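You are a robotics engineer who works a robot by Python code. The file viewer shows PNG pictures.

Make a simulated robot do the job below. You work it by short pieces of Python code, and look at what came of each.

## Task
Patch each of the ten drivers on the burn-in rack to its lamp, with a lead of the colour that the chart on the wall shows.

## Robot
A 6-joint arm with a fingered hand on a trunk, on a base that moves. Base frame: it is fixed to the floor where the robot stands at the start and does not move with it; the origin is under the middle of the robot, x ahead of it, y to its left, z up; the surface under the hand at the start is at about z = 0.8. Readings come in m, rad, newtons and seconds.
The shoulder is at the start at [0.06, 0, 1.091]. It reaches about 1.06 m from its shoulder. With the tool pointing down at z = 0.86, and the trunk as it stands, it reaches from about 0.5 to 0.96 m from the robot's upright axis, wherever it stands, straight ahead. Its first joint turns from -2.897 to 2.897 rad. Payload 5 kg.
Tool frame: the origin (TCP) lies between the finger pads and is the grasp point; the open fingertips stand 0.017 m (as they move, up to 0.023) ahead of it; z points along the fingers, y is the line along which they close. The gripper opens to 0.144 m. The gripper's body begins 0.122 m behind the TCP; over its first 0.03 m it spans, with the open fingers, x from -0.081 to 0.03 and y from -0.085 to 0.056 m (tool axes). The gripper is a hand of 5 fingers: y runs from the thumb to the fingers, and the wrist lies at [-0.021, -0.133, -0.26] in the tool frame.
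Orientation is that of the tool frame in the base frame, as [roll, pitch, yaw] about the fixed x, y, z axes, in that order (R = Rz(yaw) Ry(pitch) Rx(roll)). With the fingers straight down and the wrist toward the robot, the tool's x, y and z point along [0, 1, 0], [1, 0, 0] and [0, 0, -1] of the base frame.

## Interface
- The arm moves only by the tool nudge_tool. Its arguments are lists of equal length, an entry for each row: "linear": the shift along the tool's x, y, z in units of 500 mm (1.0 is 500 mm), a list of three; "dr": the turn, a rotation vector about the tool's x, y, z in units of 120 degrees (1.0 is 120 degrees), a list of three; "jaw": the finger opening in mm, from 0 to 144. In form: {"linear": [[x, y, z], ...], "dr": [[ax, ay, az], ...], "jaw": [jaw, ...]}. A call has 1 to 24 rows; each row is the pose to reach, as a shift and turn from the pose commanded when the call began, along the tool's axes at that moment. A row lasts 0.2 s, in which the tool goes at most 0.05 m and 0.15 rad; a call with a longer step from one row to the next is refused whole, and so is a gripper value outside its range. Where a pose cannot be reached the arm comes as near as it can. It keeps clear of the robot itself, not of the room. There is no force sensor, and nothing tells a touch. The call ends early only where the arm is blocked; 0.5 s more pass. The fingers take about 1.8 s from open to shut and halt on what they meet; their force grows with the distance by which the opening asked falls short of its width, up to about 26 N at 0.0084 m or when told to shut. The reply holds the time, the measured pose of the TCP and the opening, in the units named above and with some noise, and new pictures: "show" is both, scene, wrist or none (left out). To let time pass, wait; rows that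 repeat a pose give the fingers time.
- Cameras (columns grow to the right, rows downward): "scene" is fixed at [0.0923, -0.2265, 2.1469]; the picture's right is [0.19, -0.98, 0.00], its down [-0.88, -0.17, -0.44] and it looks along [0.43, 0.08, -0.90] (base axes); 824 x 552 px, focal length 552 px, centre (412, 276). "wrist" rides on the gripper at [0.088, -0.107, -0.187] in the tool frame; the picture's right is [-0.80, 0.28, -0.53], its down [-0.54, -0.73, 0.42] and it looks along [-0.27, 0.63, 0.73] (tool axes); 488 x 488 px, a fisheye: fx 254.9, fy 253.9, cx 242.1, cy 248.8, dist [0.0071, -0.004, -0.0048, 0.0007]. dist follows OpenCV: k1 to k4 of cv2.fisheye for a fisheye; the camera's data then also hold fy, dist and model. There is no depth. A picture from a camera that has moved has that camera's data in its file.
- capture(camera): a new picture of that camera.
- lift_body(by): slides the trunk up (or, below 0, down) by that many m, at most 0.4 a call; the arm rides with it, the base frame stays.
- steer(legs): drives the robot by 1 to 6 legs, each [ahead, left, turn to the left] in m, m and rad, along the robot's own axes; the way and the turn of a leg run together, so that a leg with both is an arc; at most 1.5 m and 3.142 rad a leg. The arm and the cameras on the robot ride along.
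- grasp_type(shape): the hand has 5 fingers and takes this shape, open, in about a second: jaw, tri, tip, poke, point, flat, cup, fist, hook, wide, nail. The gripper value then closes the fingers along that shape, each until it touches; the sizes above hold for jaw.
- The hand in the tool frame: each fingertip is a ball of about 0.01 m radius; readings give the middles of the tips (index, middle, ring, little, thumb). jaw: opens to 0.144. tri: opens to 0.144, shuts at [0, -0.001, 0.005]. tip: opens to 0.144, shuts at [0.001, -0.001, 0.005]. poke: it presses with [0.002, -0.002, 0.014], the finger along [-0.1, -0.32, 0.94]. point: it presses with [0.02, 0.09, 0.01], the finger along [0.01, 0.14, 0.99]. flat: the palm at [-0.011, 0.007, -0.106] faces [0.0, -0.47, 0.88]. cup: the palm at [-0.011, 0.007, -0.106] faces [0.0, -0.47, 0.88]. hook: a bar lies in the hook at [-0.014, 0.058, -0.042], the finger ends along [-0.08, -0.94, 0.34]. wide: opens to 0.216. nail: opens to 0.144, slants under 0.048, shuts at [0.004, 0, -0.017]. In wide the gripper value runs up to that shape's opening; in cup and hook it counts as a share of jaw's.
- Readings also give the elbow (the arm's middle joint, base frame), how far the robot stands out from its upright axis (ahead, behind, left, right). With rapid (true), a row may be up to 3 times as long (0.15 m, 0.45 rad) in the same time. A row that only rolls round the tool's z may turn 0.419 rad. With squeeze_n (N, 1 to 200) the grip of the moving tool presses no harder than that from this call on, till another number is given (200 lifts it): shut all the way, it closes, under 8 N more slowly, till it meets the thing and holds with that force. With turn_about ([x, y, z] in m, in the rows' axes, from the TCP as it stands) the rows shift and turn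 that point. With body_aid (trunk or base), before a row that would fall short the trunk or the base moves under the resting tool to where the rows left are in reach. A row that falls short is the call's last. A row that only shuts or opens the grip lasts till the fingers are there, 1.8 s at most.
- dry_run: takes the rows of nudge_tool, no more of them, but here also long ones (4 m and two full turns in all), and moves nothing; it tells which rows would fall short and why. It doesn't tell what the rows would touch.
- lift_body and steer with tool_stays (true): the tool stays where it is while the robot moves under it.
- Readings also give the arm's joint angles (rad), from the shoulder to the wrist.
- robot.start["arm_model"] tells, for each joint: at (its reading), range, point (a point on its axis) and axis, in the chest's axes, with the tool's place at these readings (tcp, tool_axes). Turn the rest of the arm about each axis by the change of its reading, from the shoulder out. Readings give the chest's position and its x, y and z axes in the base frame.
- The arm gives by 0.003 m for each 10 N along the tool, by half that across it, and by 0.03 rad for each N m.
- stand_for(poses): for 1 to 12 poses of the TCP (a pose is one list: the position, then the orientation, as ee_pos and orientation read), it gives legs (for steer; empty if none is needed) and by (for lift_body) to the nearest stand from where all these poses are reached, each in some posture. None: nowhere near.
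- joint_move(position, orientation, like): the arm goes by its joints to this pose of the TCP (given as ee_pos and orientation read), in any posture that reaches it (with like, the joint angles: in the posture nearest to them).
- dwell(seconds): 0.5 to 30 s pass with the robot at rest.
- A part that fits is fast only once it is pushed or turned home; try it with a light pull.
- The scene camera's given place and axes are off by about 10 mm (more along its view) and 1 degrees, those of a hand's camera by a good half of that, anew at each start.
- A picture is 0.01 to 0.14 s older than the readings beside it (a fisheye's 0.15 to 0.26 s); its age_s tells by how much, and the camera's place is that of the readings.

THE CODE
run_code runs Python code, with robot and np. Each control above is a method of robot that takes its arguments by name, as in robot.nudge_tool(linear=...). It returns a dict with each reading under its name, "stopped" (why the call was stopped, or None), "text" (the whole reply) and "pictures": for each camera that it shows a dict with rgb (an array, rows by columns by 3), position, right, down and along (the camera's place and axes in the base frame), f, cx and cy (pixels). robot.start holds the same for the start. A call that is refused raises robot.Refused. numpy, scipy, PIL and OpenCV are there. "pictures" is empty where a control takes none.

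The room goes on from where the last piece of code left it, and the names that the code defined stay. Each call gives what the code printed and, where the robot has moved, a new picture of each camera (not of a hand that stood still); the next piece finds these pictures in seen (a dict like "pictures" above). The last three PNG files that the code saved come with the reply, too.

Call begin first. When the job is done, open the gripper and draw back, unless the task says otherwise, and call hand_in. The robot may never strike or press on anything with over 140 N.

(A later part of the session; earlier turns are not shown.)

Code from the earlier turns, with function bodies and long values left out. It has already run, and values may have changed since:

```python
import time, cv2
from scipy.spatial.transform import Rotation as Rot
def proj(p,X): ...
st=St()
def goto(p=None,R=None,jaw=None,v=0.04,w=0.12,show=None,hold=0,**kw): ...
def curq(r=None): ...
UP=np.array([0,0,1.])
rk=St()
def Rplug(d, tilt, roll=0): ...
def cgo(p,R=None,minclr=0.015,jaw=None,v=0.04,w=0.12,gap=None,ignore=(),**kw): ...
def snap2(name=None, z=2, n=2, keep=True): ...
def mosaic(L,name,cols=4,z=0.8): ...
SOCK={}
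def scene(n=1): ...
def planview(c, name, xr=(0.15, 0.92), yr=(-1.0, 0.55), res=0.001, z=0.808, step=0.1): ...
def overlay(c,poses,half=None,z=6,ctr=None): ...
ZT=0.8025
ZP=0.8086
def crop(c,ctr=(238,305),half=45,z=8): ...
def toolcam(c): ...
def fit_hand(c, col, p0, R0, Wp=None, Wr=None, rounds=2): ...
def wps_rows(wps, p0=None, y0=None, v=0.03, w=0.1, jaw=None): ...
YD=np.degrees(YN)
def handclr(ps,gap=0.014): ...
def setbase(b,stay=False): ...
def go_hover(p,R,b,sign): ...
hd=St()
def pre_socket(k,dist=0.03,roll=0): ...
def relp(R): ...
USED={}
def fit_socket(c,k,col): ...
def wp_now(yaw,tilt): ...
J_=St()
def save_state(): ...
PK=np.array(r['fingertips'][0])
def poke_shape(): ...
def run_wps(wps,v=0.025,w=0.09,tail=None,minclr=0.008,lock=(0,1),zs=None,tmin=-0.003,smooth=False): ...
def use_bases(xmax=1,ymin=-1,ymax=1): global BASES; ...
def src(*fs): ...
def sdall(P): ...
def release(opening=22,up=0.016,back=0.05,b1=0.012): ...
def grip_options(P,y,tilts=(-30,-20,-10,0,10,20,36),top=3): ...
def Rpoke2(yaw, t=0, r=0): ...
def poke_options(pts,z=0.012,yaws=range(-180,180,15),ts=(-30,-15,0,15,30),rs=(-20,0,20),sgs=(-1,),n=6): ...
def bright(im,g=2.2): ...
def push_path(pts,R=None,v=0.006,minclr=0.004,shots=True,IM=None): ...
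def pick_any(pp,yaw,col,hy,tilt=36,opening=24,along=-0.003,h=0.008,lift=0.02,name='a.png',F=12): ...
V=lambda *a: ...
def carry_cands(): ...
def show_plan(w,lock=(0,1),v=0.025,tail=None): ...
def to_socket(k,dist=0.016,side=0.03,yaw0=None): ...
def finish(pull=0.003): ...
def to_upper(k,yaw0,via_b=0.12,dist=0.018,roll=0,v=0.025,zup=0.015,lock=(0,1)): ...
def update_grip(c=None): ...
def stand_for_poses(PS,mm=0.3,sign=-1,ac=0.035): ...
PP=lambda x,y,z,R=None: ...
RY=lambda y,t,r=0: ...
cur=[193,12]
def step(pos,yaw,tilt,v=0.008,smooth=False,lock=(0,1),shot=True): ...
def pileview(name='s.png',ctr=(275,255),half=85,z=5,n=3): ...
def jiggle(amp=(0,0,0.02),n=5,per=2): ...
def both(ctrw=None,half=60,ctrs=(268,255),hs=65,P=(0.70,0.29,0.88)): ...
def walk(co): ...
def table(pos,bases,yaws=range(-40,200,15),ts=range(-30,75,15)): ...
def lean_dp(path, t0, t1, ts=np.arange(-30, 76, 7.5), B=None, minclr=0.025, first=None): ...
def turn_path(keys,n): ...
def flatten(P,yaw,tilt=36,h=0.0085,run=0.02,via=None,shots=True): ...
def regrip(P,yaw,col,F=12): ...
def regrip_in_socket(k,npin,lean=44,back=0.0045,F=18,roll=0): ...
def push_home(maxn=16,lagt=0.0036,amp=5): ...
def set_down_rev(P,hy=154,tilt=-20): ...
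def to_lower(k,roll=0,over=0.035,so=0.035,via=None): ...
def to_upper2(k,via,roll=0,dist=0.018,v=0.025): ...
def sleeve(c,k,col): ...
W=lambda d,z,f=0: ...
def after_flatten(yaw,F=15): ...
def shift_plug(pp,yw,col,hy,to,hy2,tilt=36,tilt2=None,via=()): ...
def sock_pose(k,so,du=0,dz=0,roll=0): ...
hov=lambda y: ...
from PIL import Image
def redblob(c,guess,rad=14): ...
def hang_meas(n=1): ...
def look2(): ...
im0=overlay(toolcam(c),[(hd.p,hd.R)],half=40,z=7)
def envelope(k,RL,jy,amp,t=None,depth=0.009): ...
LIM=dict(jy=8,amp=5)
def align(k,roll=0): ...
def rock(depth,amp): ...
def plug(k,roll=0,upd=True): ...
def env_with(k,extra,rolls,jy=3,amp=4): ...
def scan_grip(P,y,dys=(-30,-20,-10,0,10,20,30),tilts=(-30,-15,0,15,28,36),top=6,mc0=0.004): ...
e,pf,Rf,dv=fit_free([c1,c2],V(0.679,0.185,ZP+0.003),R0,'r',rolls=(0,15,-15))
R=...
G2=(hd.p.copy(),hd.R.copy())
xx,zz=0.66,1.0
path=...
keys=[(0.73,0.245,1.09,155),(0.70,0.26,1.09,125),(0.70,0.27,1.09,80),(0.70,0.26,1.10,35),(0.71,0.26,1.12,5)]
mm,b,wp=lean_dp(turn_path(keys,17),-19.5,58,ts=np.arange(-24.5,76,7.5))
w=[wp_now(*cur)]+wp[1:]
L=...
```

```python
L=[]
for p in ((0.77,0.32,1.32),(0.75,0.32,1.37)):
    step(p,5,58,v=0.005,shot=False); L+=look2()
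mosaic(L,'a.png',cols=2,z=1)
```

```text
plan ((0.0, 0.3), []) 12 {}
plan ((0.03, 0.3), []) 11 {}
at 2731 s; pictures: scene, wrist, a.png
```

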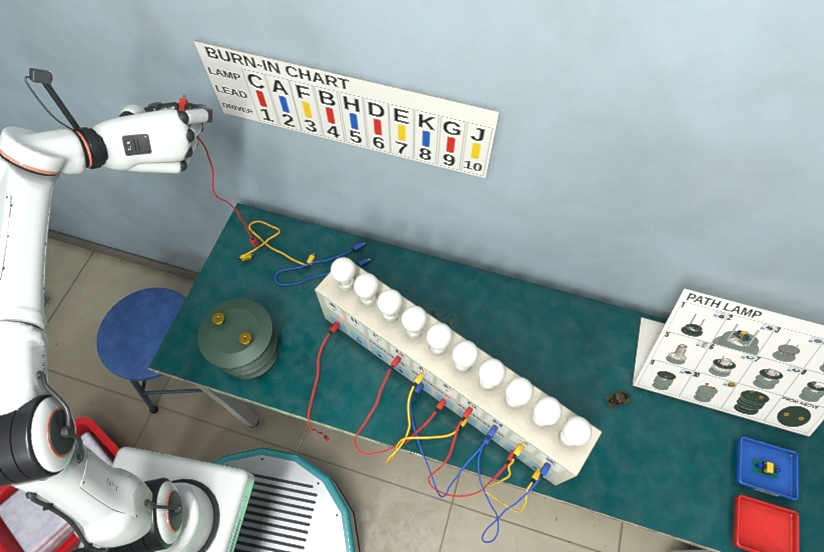

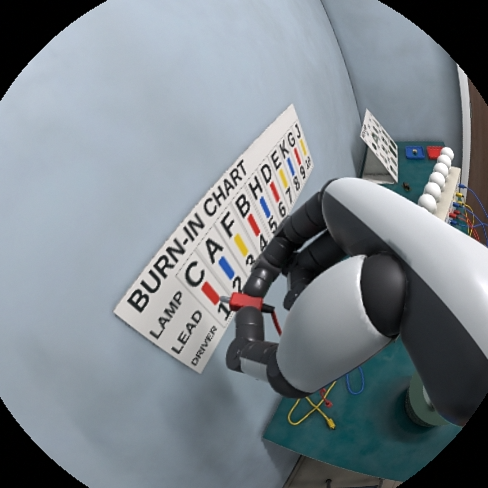

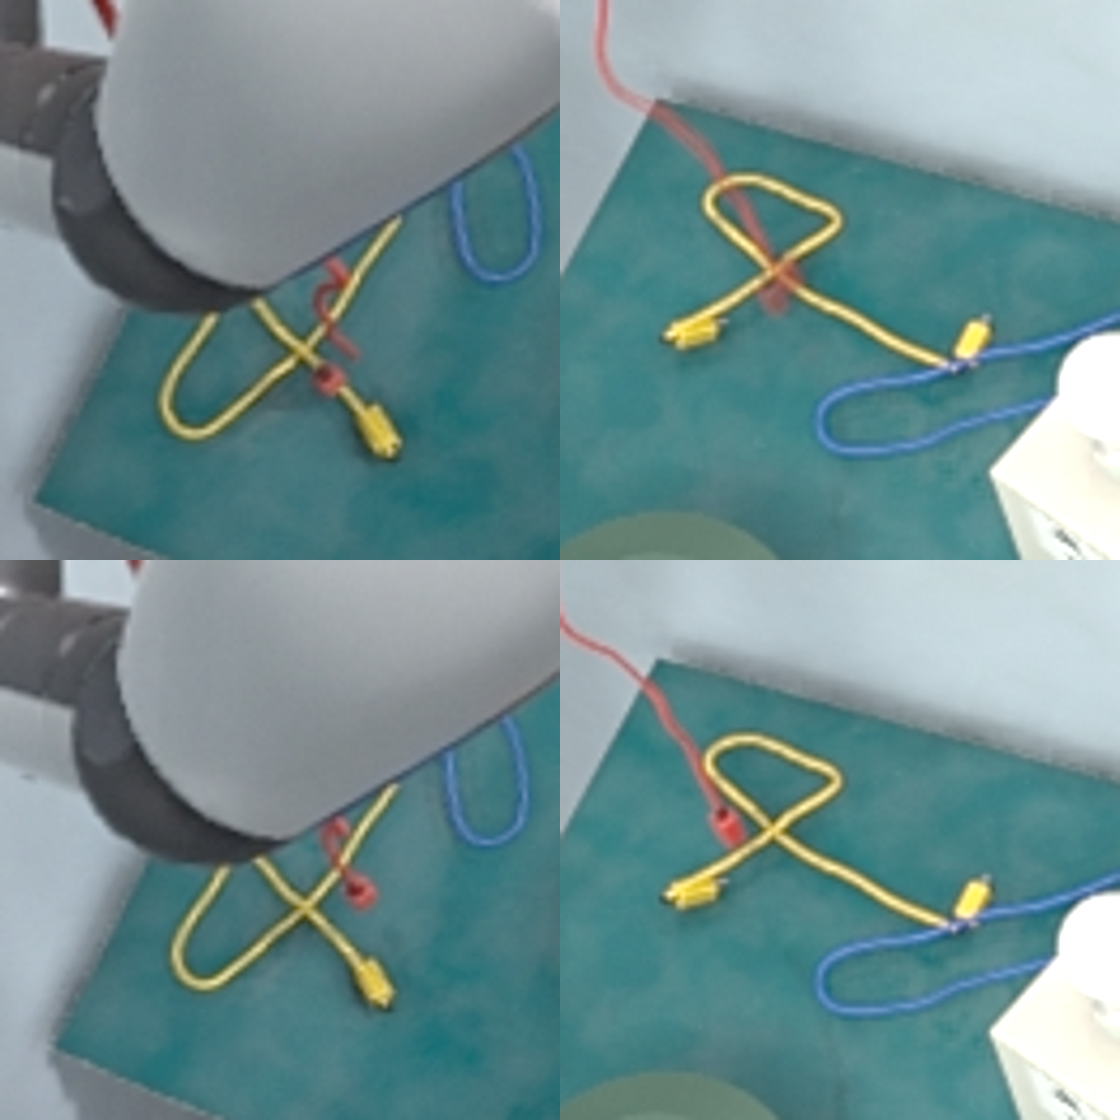

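```python
robot.dwell(seconds=3)
run_wps([wp_now(*cur),(V(0.69,0.20,1.36),5,58)],v=0.012,smooth=True); 
setbase(V(-0.2,0.15,0,1.16),True); robot.dwell(seconds=4)
S=scene(); c=snap2(n=1); print(proj(S,V(0.66,0.19,0.87)),proj(c,V(0.66,0.19,0.87))); Image.fromarray(crop(S,(290,260),half=90,z=5)).save('s.png')
```

```text
plan ((0.04, 0.3), []) 12 {}
  tool moved by [-0.0025 -0.0001  0.0007] base [-0.1991  0.1515 -0.001   1.1588]
[291.1437 278.9542] [335.3181 405.4363]
at 2754 s; pictures: scene, wrist, s.png
```

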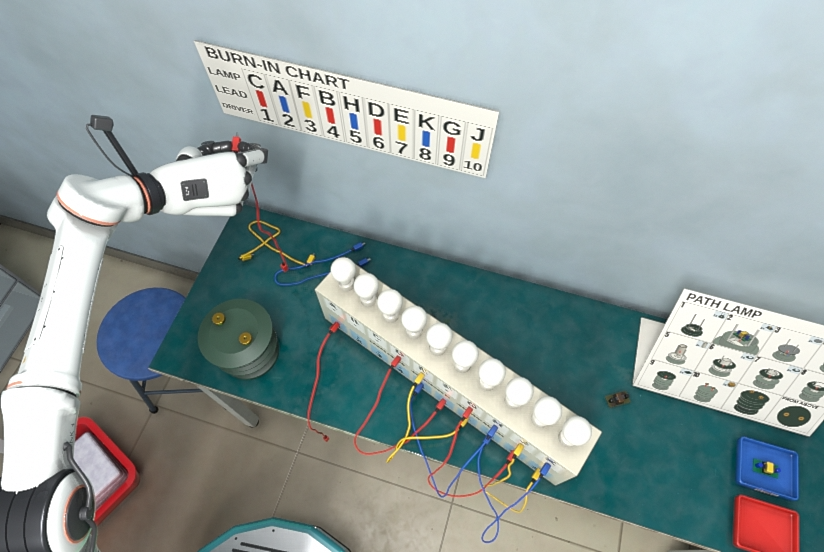

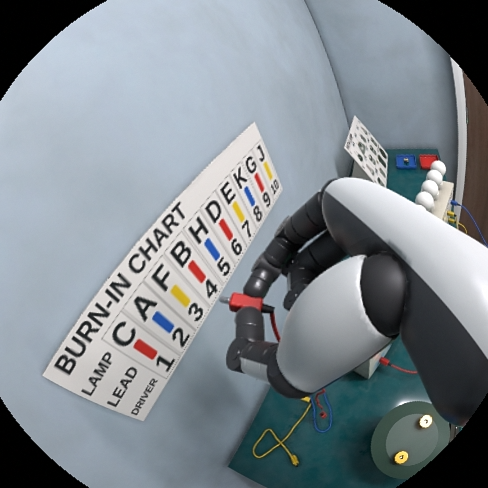

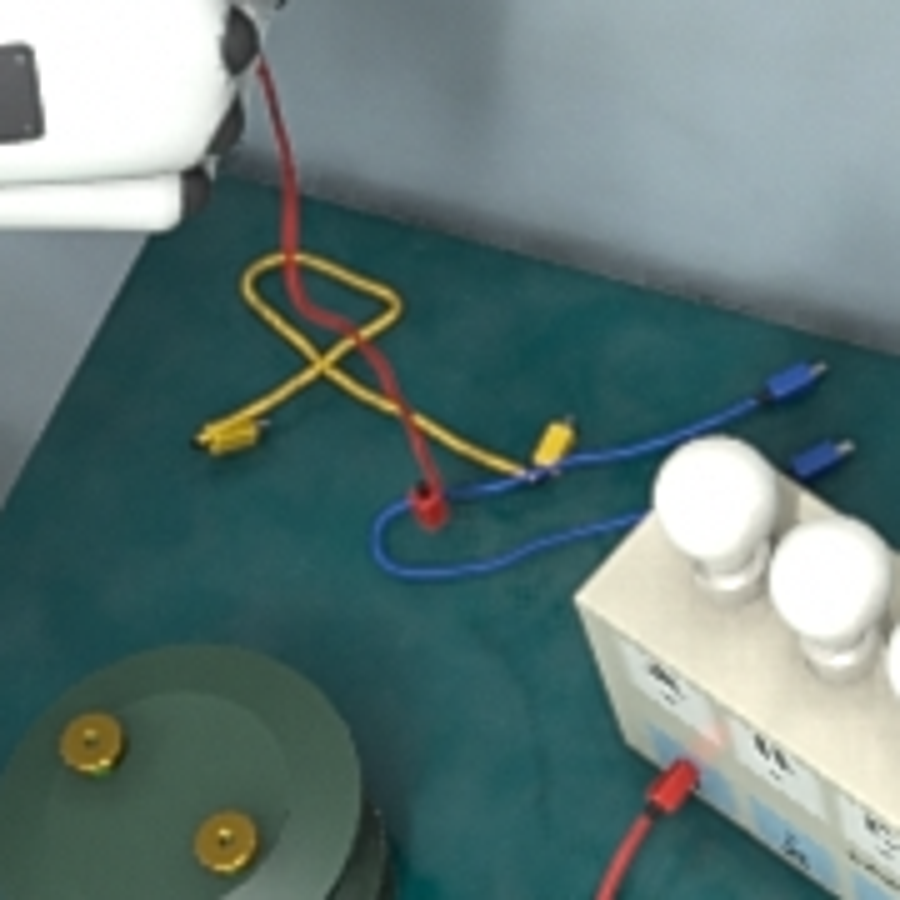

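```python
use_bases(xmax=-0.15)
w=[wp_now(*cur),(V(0.64,0.165,1.385),4,58),(V(0.575,0.135,1.385),3,58),(V(0.47,0.10,1.385),0,58),(V(0.36,0.07,1.385),0,58),(V(0.26,0.03,1.385),0,58)]
show_plan(w); run_wps(w,v=0.013,smooth=True); cur[:]=[0,58]; robot.dwell(seconds=2)
w=[wp_now(*cur),(V(0.26,0.02,1.15),0,50),(V(0.30,0.02,1.03),5,40),(V(0.39,0.02,0.96),8,37)]
run_wps(w,v=0.018); cur[:]=[8,37]
hd.p,hd.R=G2; hd.tilt=33; c=snap2(n=2); im0=overlay(toolcam(c),[(hd.p,hd.R)],half=40,z=7)
p,R,e=fit_hand(c,'r',hd.p,hd.R,np.array([hd.R[:,0]/0.002,hd.R[:,1]/0.0004,hd.R[:,2]/0.001]),np.array([1/0.04,1/0.2,1/0.03]),rounds=3)
print(p,relp(R),e,c['gap'],c['tips'][[0,4]])
mosaic([im0,overlay(toolcam(c),[(p,R)],half=40,z=7)],'a.png',cols=2,z=1)
```

```text
21 ((0.55, 0.2), []) {}
plan ((0.59, 0.2), []) 38 {}
!! stopped None err [0.0439 0.0155 0.0011] [ 0.0009  0.0043 -0.0007]
t: 2762.2
ee_pos: [0.3039, 0.0455, 1.3861]
orientation: [-3.14, -1.008, -0.002]
finger_gap: 0.0066
shape: nail
fingertips: [[0.0049, 0.0122, -0.0164], [-0.0119, -0.0048, -0.0835], [-0.0361, -0.0058, -0.0937], [-0.052, -0.0071, -0.1002], [0.0034, -0.0156, -0.0177]]
joint angles: [-0.136, -0.686, 0.0, 2.236, 2.44, -1.115, -0.431]
elbow: [-0.3305, 0.1224, 1.4576]
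out of reach, approached as far as the arm can: row 19 (row 19: the arm would meet the robot's body; short by 0.007 m and 0.0 rad)
joints allow a turn about the tool's z of: [0.524, 0.0]
trunk travel left (down, up): [-0.569, 0.021]
robot x, y, heading: [-0.2056, 0.1499, 0.001]
stands out: [0.511, 0.319, 0.319, 0.319]
chest position: [-0.2025, 0.1512, 1.1592]
chest axes: [[1.0, -0.001, 0.0001], [0.001, 1.0, -0.0003], [-0.0001, 0.0003, 1.0]]
Traceback (most recent call last):
  File "code278", line 3, in <module>
    show_plan(w); run_wps(w,v=0.013,smooth=True); cur[:]=[0,58]; robot.dwell(seconds=2)
                  ~~~~~~~^^^^^^^^^^^^^^^^^^^^^^^
  File "code90", line 17, in run_wps
    if smooth and k+1-i>1: smooth_run(ps[i:k+1]); i=k+1
                           ~~~~~~~~~~^^^^^^^^^^^
  File "code90", line 9, in smooth_run
    run_rows([(np.array([np.interp(x,S,P[:,i]) for i in range(3)]),sl(x).as_matrix(),j) for x in t])
    ~~~~~~~~^^^^^^^^^^^^^^^^^^^^^^^^^^^^^^^^^^^^^^^^^^^^^^^^^^^^^^^^^^^^^^^^^^^^^^^^^^^^^^^^^^^^^^^^
  File "code3", line 32, in run_rows
    print('!! stopped',r['stopped'],'err',e,ea); print(r['text']); sync(r); raise RuntimeError('move fell short')
                                                                            ^^^^^^^^^^^^^^^^^^^^^^^^^^^^^^^^^^^^^
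RuntimeError: move fell short
at 2762 s; pictures: scene, wrist
```

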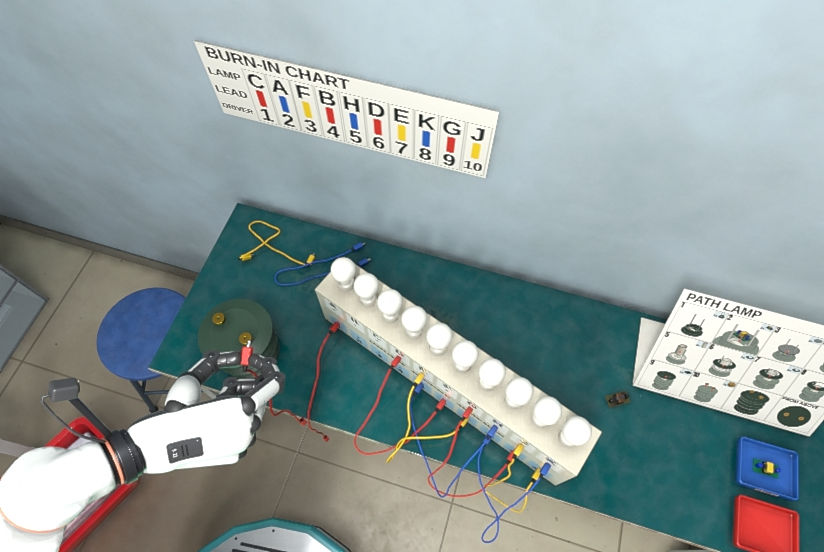

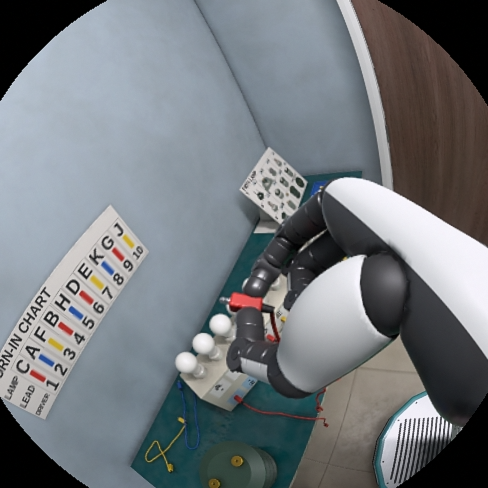

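```python
setbase(V(-0.38,0.18,0,1.16),True); use_bases(xmax=-0.3); cur[:]=[0,58]; robot.dwell(seconds=2)
run_wps([wp_now(*cur),(V(0.265,0.02,1.37),0,58)],v=0.01,smooth=True); robot.dwell(seconds=2)
w=[wp_now(*cur),(V(0.265,0.02,1.15),0,50),(V(0.30,0.02,1.03),5,40),(V(0.39,0.02,0.96),8,37)]
run_wps(w,v=0.018); cur[:]=[8,37]
hd.p,hd.R=G2; hd.tilt=33; c=snap2(n=2); im0=overlay(toolcam(c),[(hd.p,hd.R)],half=40,z=7)
p,R,e=fit_hand(c,'r',hd.p,hd.R,np.array([hd.R[:,0]/0.002,hd.R[:,1]/0.0004,hd.R[:,2]/0.001]),np.array([1/0.04,1/0.2,1/0.03]),rounds=3)
print(p,relp(R),e,c['gap'],c['tips'][[0,4]])
mosaic([im0,overlay(toolcam(c),[(p,R)],half=40,z=7)],'a.png',cols=2,z=1)
```

```text
tool moved by [-0.0004  0.001  -0.0013] base [-0.3806  0.1784  0.0005  1.1596]
plan ((0.0, 0.3), []) 5 {}
plan ((0.13, 0.3), []) 27 {}
[ 0.0061 -0.0017 -0.0122] [-2.8  3.1  1.7] 1.2064672601123319 0.0066 [[ 0.0049  0.0122 -0.0164]
 [ 0.0032 -0.0161 -0.0181]]
at 2788 s; pictures: scene, wrist, a.png
```

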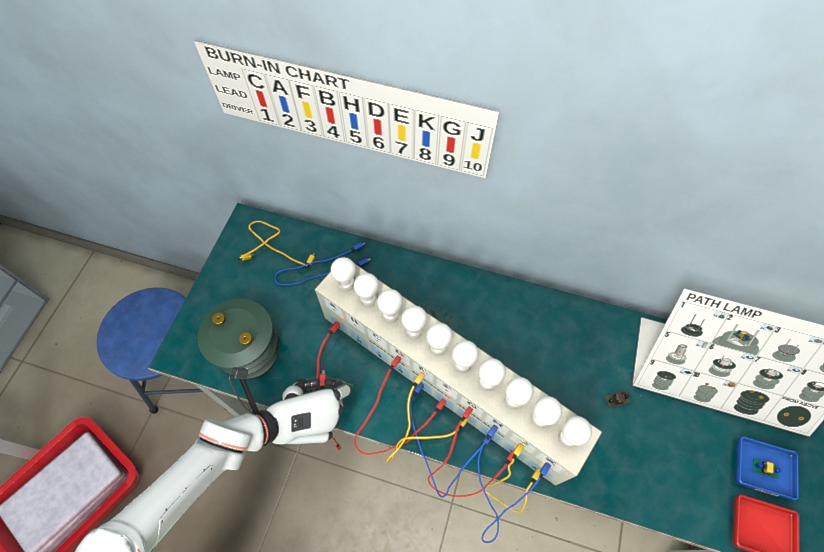

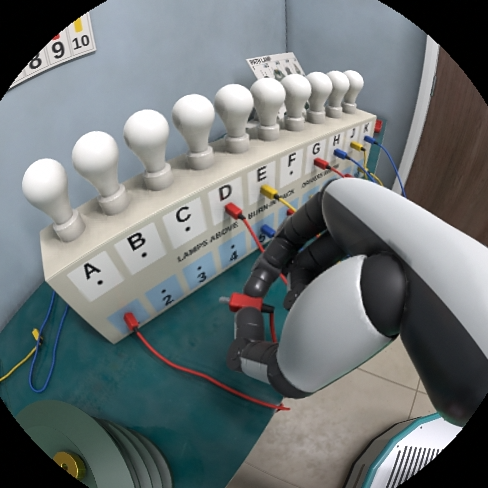

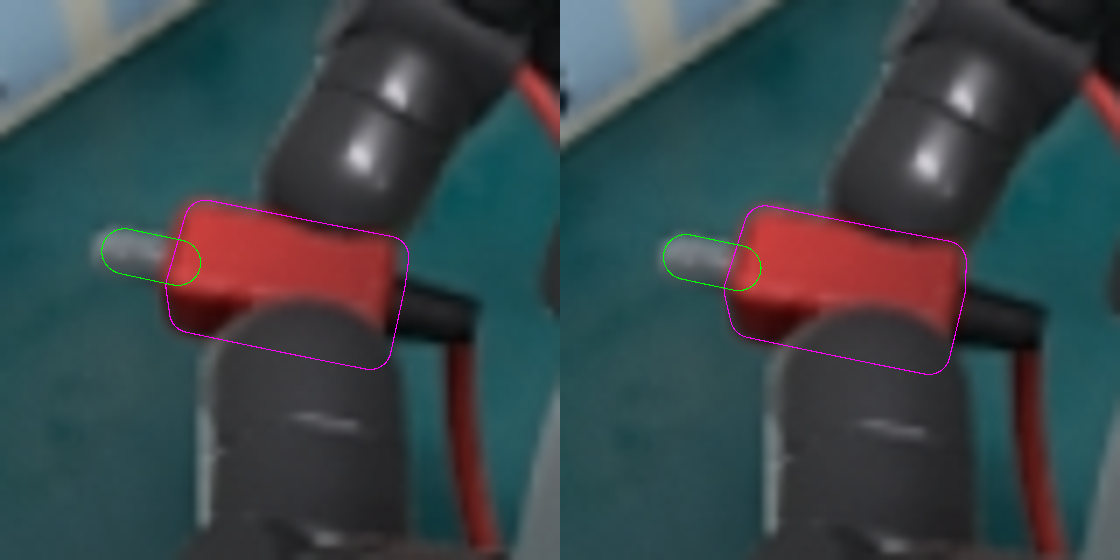

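```python
hd.p=(p+G2[0])/2; hd.tilt=34.5; hd.R=Rplug([1,0,0],34.5).T@Rot.from_rotvec(np.radians([-3,0,2.3])).as_matrix(); t=hd.tilt; use_bases(); LIM.update(jy=6,amp=4.5)
p4=pre_socket('4',0.02)[0]; p3=pre_socket('3',0.045)[0]; print(p3,p4)
w=[wp_now(*cur),(V(0.45,0.0,0.90),5,t),(p3+UP*0.015,-10,t),(pre_socket('4',0.04)[0]+UP*0.005,YD,t),(p4,YD,t)]
env,PS=envelope('4',0,3,6); print(env)
b=stand_for_poses(PS+[(x[0],RY(x[1],x[2])) for x in w[1:]],mm=0.3); print(handclr(wps_rows([tuple(x)+(0,)*(4-len(x)) for x in w],v=0.01,w=0.09)))
```

```text
[ 0.4575 -0.0467  0.834 ] [ 0.451 -0.117  0.834]
{'table': 0.028, 'rack': 0.005, 'lamps': 0.015, 'plugs': 0.006}
stand [-0.35  0.2   0.    1.16] 0.29
{'table': 0.039, 'rack': 0.038, 'lamps': 0.071, 'plamp': 0.078, 'wall': 0.36, 'sheet': 0.586, 'plugs': 0.017}
at 2788 s; pictures: none, as the robot has not moved
```

```python
setbase(b,True); w[0]=wp_now(*cur); run_wps(w[:3],v=0.012); cA=snap2(n=1); run_wps([wp_now(-10,t)]+w[3:],v=0.008,tail=[pre_socket('4',-0.012)[0]],minclr=0.005); cur[:]=[YD,t]
c=snap2(n=2); mosaic([cA['rgb'],c['rgb'],cv2.resize(overlay(toolcam(c),[(hd.p,hd.R)],half=40,z=7),(488,488))],'a.png',cols=3,z=1.3)
```

```text
tool moved by [0.0013 0.0014 0.    ] base [-0.3504  0.2025  0.0005  1.1593]
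plan ((0.04, 0.3), []) 14 {'table': 0.054, 'rack': 0.053, 'plugs': 0.032}
plan ((0.0, 0.3), []) 12 {'table': 0.039, 'rack': 0.038, 'plugs': 0.017}
at 2805 s; pictures: scene, wrist, a.png
```

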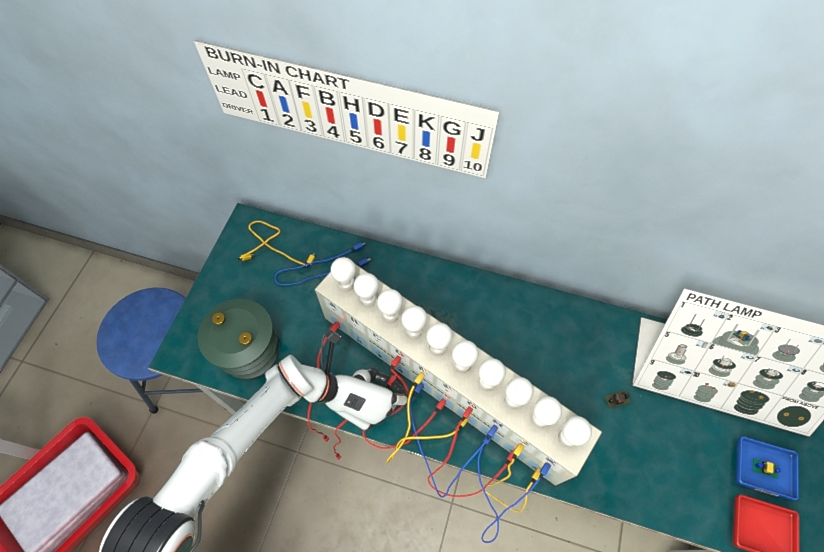

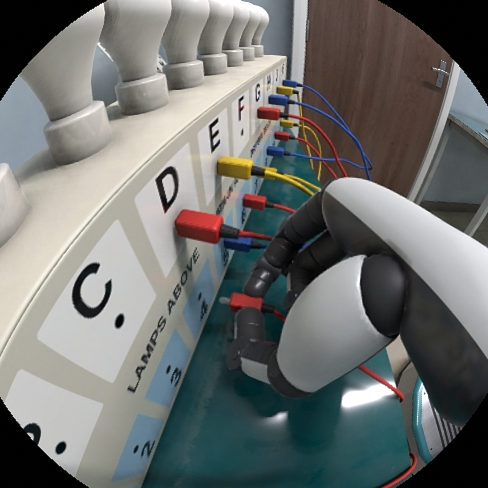

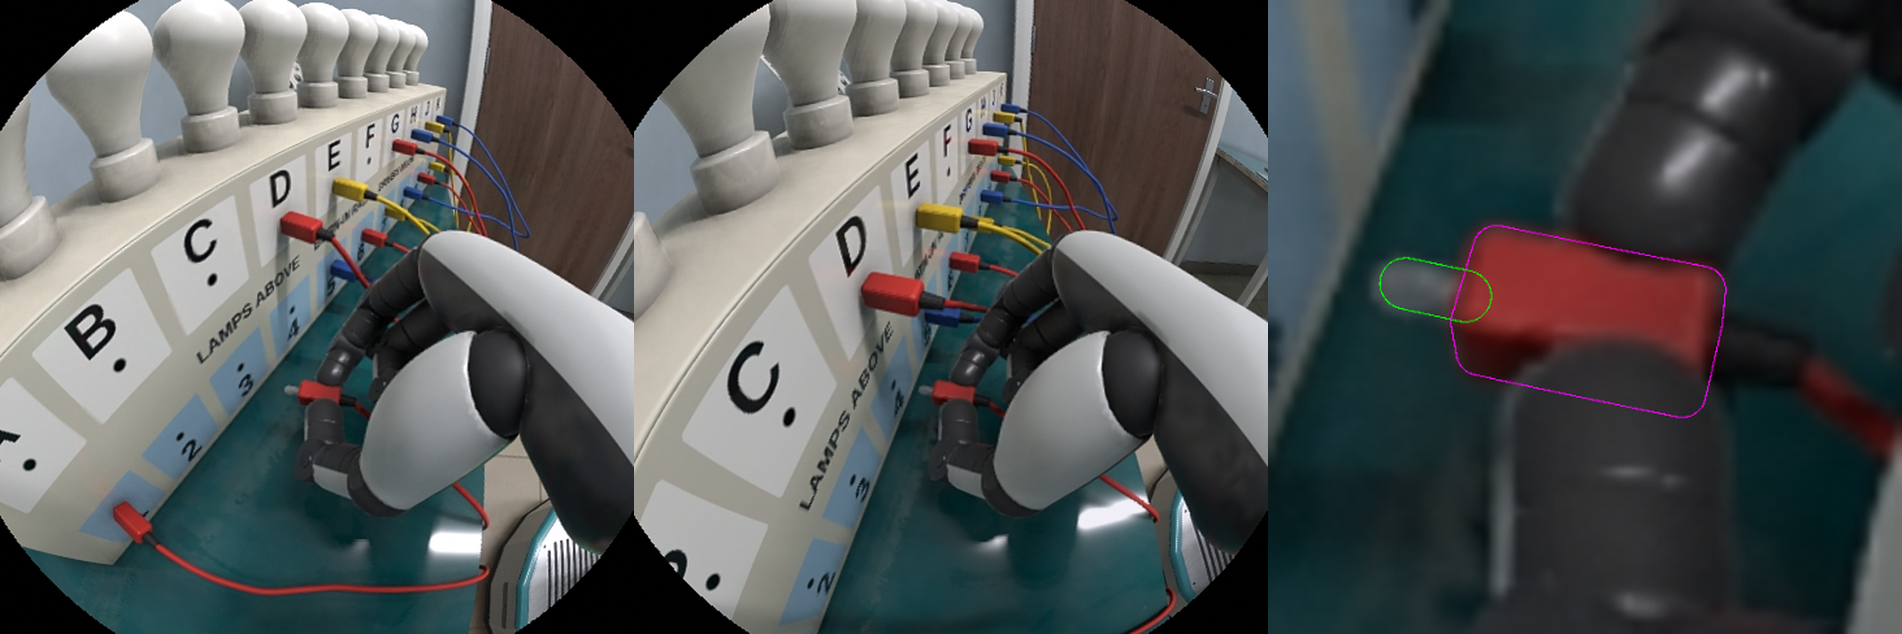

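```python
print(plug('4'))
```

```text
grip: shift [ 0.4  0.  -0. ] turn [ 1.9 -0.3  0.2] fit 1.03 lean 34.3
{'rack': 0.009, 'plugs': 0.011}
4 pin(u,n,z) [ -0.7 -19.5   0.1] yaw,pitch [-13.4  -0.9] slip 0.5 fit 1.04 dots 6 lag 0.8
4 pin(u,n,z) [  2.5 -12.1   0.5] yaw,pitch [-8.  -1.3] slip -0.1 fit 0.82 dots 4 lag 0.6
4 pin(u,n,z) [ 1.5 -6.9  0.7] yaw,pitch [-7.9 -1.1] slip -0.2 fit 0.80 dots 3 lag -0.7
(0, 0) 4 pin(u,n,z) [-0.6 -1.1  1.5] yaw,pitch [-8.4 -0.6] slip -0.8 fit 0.67 dots 3 lag 1.4
mouth True
  d 4.0 gap 5.2 4 pin(u,n,z) [-0.4  1.4  0.1] yaw,pitch [-8.1 -0.7] slip -1.0 fit 0.65 dots 3 lag 1.4
  d 5.6 gap 5.3 4 pin(u,n,z) [-0.1  2.3 -1.2] yaw,pitch [-6.9 -0.8] slip -1.6 fit 0.62 dots 2 lag 2.6
  d 7.2 gap 5.2 4 pin(u,n,z) [-0.4  3.8 -0.2] yaw,pitch [-8.2 -1.1] slip -1.7 fit 0.71 dots 2 lag 2.0
  d 8.8 gap 5.1 few dots 1
4 pin(u,n,z) [-1.9  6.1 -0. ] yaw,pitch [-7.9 -0.9] slip -1.7 fit 0.73 dots 0 lag 1.6
  d 10.0 gap 5.2 few dots 1
4 pin(u,n,z) [-2.   7.2 -0.5] yaw,pitch [-5.6 -1. ] slip -2.1 fit 0.83 dots 0 lag 1.8
  d 11.2 gap 5.1 4 pin(u,n,z) [  3.5  10.4 -11.3] yaw,pitch [-3.6 -0. ] slip -2.9 fit 0.98 dots 2 lag 3.8
odd
pull few dots 1
4 pin(u,n,z) [-1.7  4.7  0.9] yaw,pitch [-6.5 -0.9] slip -0.9 fit 0.85 dots 0 lag -3.2
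came back on the pull
False
at 2869 s; pictures: scene, wrist, a.png
```

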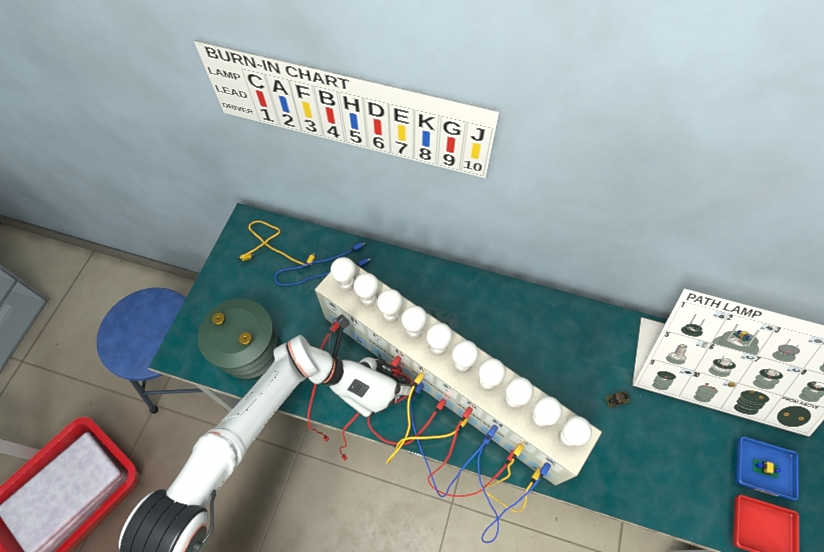

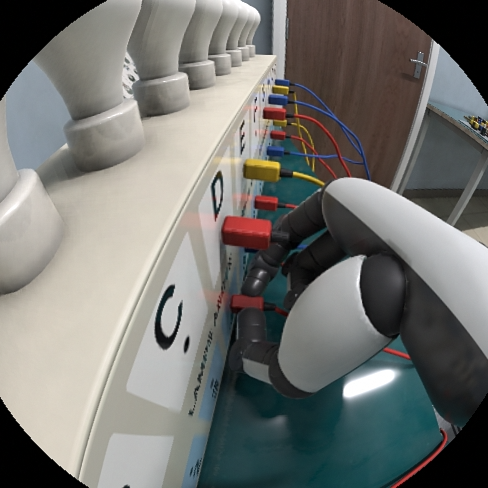

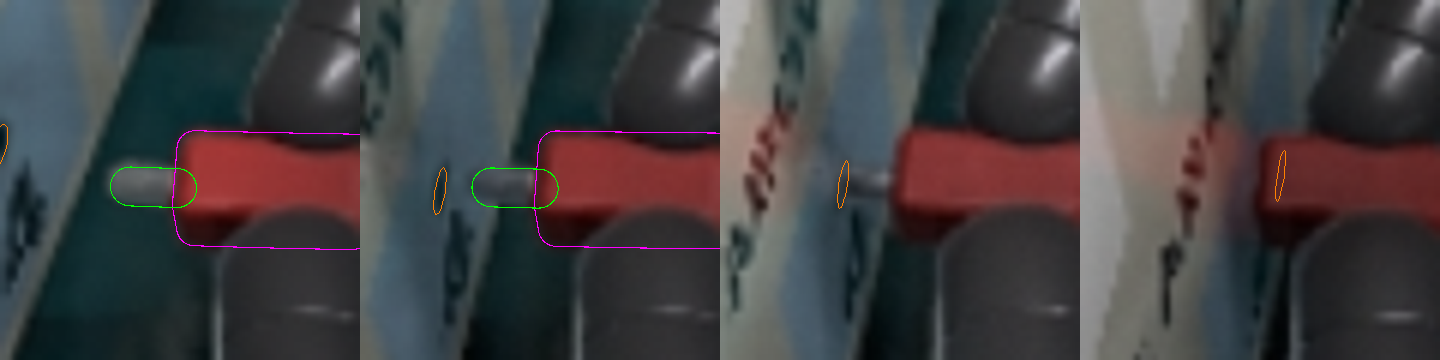

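```python
g=release(); c=J_.after; x,y=proj(c,SOCK['4']-rk.n*0.013).astype(int); print(g)
for k in ['D','E','6']: fit_socket(c,k,USED[k])
mosaic([J_.ims[-1],crop(c,(x,y),half=30,z=6)],'a.png',cols=2,z=1.6); save_state()
```

```text
{'rack': 0.022, 'plugs': 0.018}
4 gap to face 0.7 mm roll,pitch,yaw [-0.1 -1.1  4.2] fit 0.98 dots ['B', '2', 'C', '3', 'F']
0.0006640013507856776
D gap to face 0.3 mm roll,pitch,yaw [-1.  -5.6  4.2] fit 0.80 dots ['B', '2', 'C', '3', 'F']
E gap to face 1.5 mm roll,pitch,yaw [ 5.9  1.5 -3.9] fit 0.93 dots ['B', '2', 'C', '3', 'F']
6 gap to face 0.6 mm roll,pitch,yaw [ 2.8 -1.5  2.6] fit 0.99 dots ['B', '2', 'C', '3', 'F']
at 2880 s; pictures: scene, wrist, a.png
```

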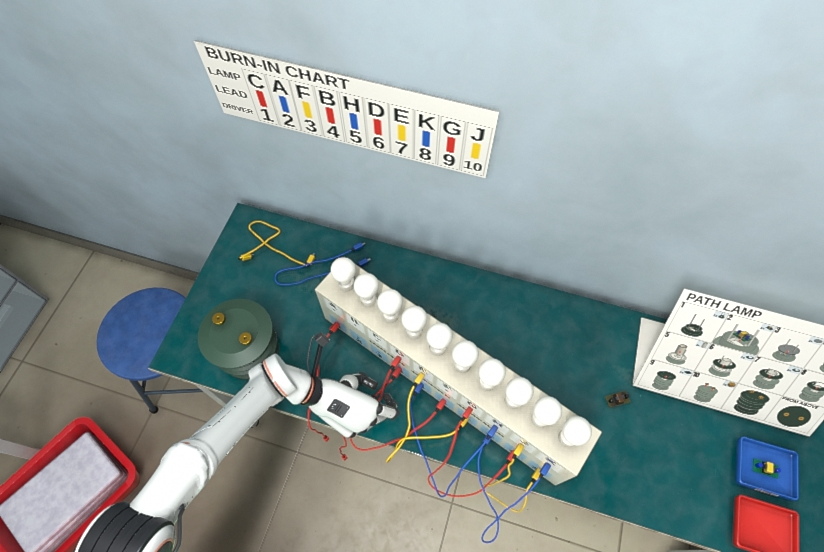

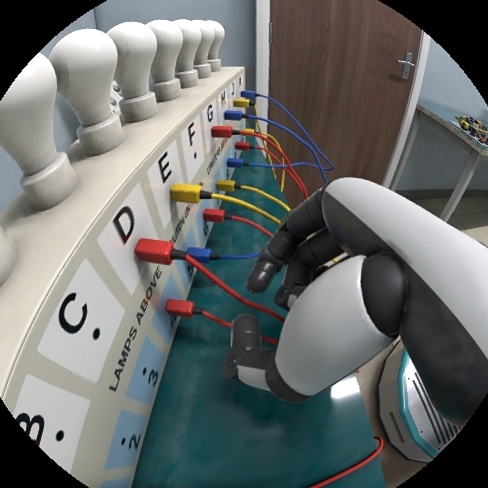

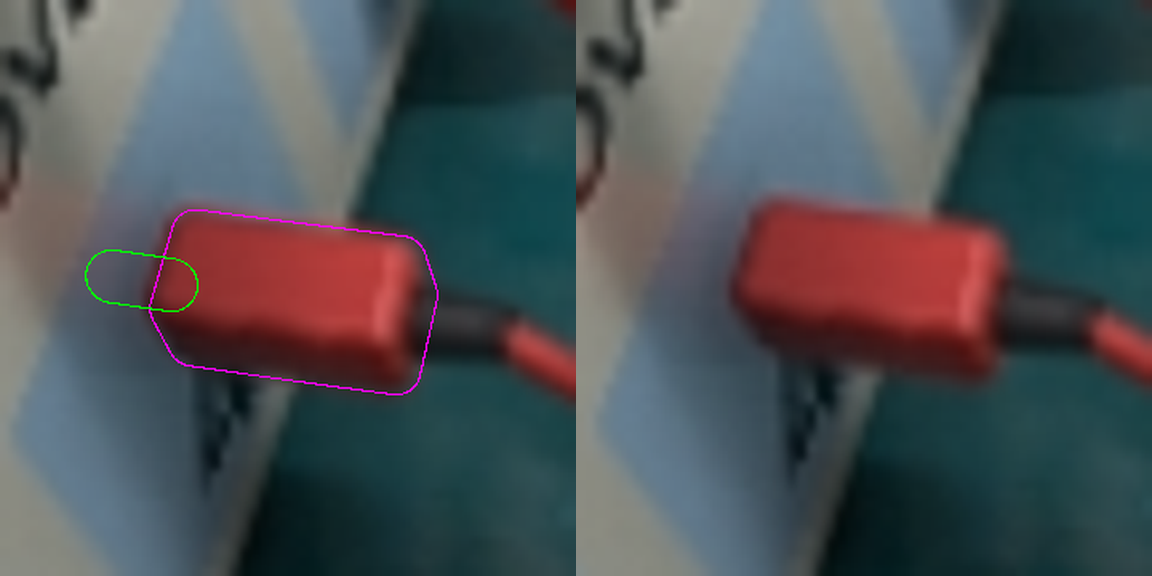

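```python
cgo(st.p+UP*0.05-rk.u*0.01,minclr=0.01,v=0.01); cgo(st.p+UP*0.12-rk.u*0.02,RY(-10,36),minclr=0.02,v=0.025); cur[:]=[-10,36]
S=scene(3); planview(S,'a.png',xr=(0.5,0.92),yr=(-0.1,0.5),res=0.0005,step=0.05)
for P in [(0.79,0.09),(0.775,0.11),(0.76,0.125),(0.745,0.14)]:
    print(P); scan_grip(V(*P,ZP),-45,top=3)
o=poke_options([(0.695,0.222),(0.66,0.265),(0.61,0.31)],z=0.012)
```

```text
(0.79, 0.09)
    (0.033, 0, 36, 10, (0.028, 'wall'), 0.34, [-0.02, 0.29, 0.0, 1.18])
    (0.025, 0, 36, 20, (0.023, 'rack'), 0.54, [-0.02, 0.29, 0.0, 1.18])
    (0.021, 0, 28, 20, (0.021, 'wall'), 0.34, [-0.02, 0.29, 0.0, 1.18])
(0.775, 0.11)
    (0.035, 0, 36, 10, (0.037, 'rack'), 0.34, [-0.02, 0.29, 0.0, 1.18])
    (0.032, 0, 36, 20, (0.035, 'rack'), 0.55, [-0.02, 0.29, 0.0, 1.18])
    (0.031, 0, 36, 0, (0.027, 'wall'), 0.14, [-0.02, 0.29, 0.0, 1.18])
(0.76, 0.125)
    (0.036, 0, 36, 10, (0.041, 'rack'), 0.36, [-0.05, 0.35, 0.0, 1.16])
    (0.035, 0, 36, 0, (0.043, 'wall'), 0.15, [-0.05, 0.35, 0.0, 1.16])
    (0.032, 0, 36, 20, (0.037, 'rack'), 0.56, [-0.05, 0.35, 0.0, 1.16])
(0.745, 0.14)
    (0.036, 0, 36, 10, (0.048, 'rack'), 0.37, [-0.05, 0.35, 0.0, 1.16])
    (0.035, 0, 36, 0, (0.053, 'rack'), 0.17, [-0.05, 0.35, 0.0, 1.16])
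    (0.032, 0, 36, 20, (0.044, 'rack'), 0.58, [-0.05, 0.35, 0.0, 1.16])
   (0.033, -165, 0, 20, -1, 0.024, 0.005, 0.42, [0.0, 0.15, 0.0, 1.16], 14)
   (0.032, 30, -30, 0, -1, 0.023, 0.004, 0.54, [-0.05, 0.35, 0.0, 1.16], 45)
   (0.031, 45, -30, 20, -1, 0.029, 0.005, 0.39, [-0.02, 0.29, 0.0, 1.18], 32)
   (0.028, 45, -30, 0, -1, 0.019, 0.004, 0.75, [-0.04, 0.29, 0.0, 1.18], 93)
   (0.027, -180, 0, 20, -1, 0.016, 0.005, 0.49, [0.0, 0.2, 0.0, 1.16], 4)
   (0.026, 15, -30, -20, -1, 0.029, 0.003, 0.25, [-0.05, 0.35, 0.0, 1.16], 5)
at 2888 s; pictures: scene, wrist, a.png
```

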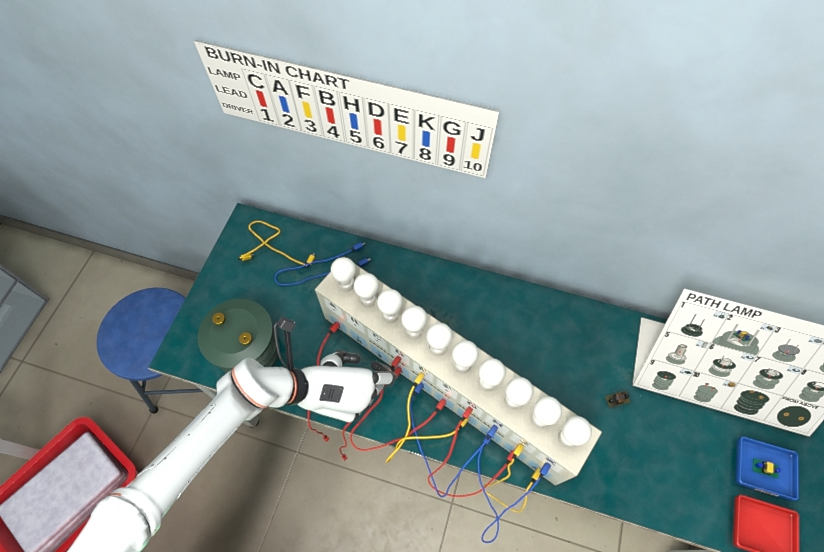

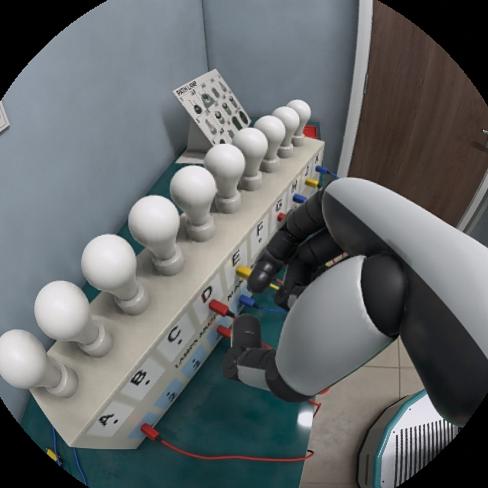

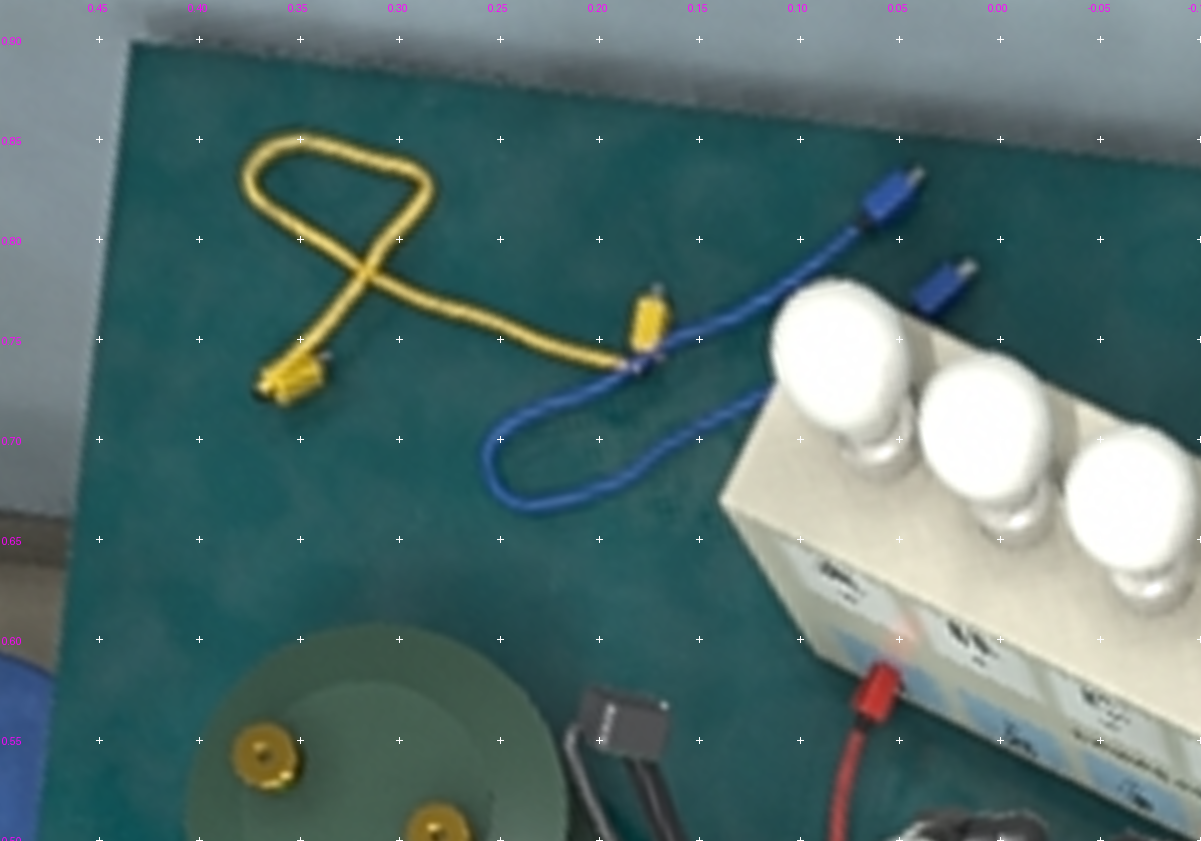

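```python
print(PK); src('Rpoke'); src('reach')
o=poke_options([(0.693,0.226),(0.65,0.295)],z=0.010)
```

```text
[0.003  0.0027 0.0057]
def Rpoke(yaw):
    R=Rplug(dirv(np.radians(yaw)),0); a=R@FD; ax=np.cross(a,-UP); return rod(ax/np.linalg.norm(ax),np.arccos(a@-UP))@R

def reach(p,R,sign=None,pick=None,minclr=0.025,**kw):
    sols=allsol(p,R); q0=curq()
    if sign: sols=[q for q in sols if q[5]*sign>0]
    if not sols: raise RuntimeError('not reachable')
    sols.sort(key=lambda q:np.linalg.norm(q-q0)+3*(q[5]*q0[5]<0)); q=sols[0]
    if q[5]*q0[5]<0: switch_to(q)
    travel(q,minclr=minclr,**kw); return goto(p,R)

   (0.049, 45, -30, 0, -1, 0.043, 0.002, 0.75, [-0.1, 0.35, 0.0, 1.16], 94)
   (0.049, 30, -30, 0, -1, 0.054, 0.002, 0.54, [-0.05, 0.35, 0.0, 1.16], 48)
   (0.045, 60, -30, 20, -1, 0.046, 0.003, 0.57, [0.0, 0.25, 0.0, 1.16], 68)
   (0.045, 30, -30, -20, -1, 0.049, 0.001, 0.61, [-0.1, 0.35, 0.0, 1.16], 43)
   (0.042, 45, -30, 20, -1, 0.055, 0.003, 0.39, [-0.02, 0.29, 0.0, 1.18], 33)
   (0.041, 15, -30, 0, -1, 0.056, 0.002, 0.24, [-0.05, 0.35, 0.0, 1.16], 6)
at 2888 s; pictures: none, as the robot has not moved
```

```python
Rp=Rpoke2(45,-30,0); goto(jaw=22,hold=1)
b=V(-0.05,0.35,0,1.16); go_hover(PP(0.693,0.226,0.16),Rp,b,-1); poke_shape()
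cgo(PP(0.693,0.226,0.04),Rp,minclr=0.02,ignore=('table',),v=0.02); c=snap2(n=2)
im=bright(crop(c,(225,305),half=70,z=5),1.7); x=proj(c,V(0.693,0.226,ZT)); cv2.circle(im,(int((x[0]-155+.5)*5),int((x[1]-235+.5)*5)),8,(255,0,255),2); Image.fromarray(im).save('a.png')
```

```text
at 2908 s; pictures: scene, wrist, a.png
```

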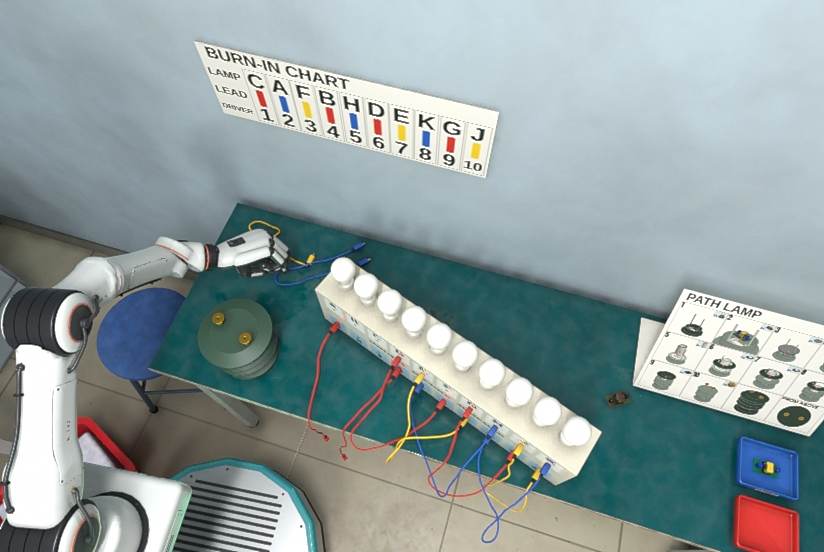

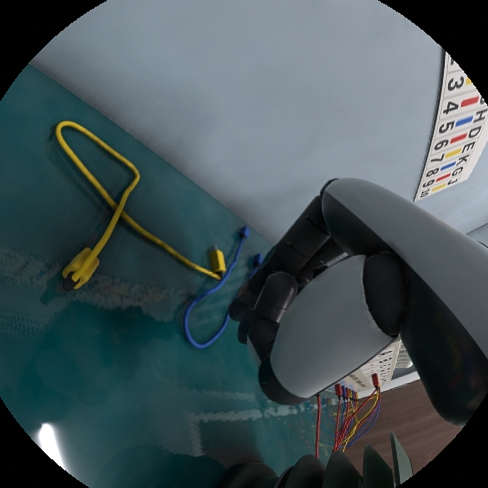

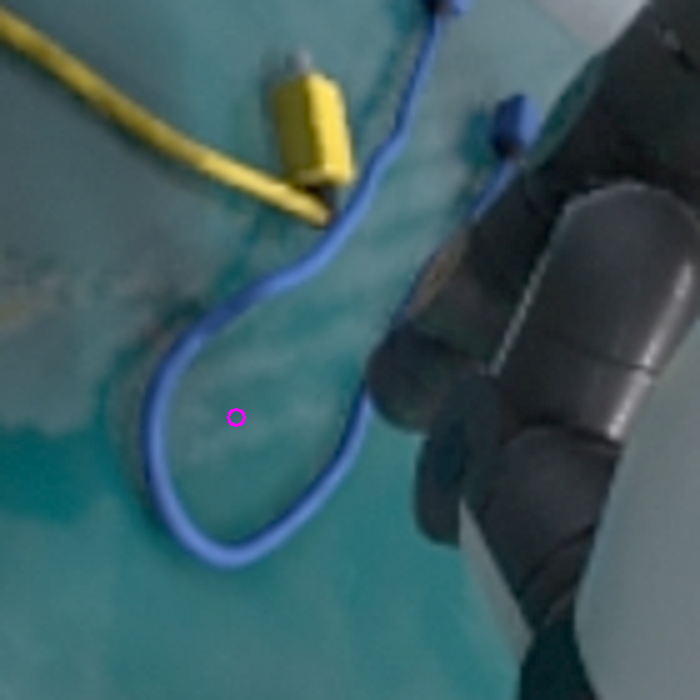

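```python
I=push_path([(0.691,0.229,0.016),(0.691,0.229,0.0098),(0.675,0.255,0.0098),(0.66,0.277,0.0098),(0.645,0.298,0.0098)],v=0.005)
mosaic(I,'a.png',cols=5,z=0.8); S=scene(2); planview(S,'b.png',xr=(0.5,0.92),yr=(-0.1,0.5),res=0.0007,step=0.05)
```

```text
[0.691 0.229 0.016] err [ 0.0013 -0.0009 -0.001 ]
[0.691 0.229 0.01 ] err [ 0.0009 -0.0014 -0.0023]
[0.675 0.255 0.01 ] err [ 0.0002 -0.0015  0.0001]
[0.66  0.277 0.01 ] err [ 0.0003 -0.0001 -0.0001]
[0.645 0.298 0.01 ] err [ 0.0006 -0.0003 -0.0003]
at 2930 s; pictures: scene, wrist, a.png, b.png
```

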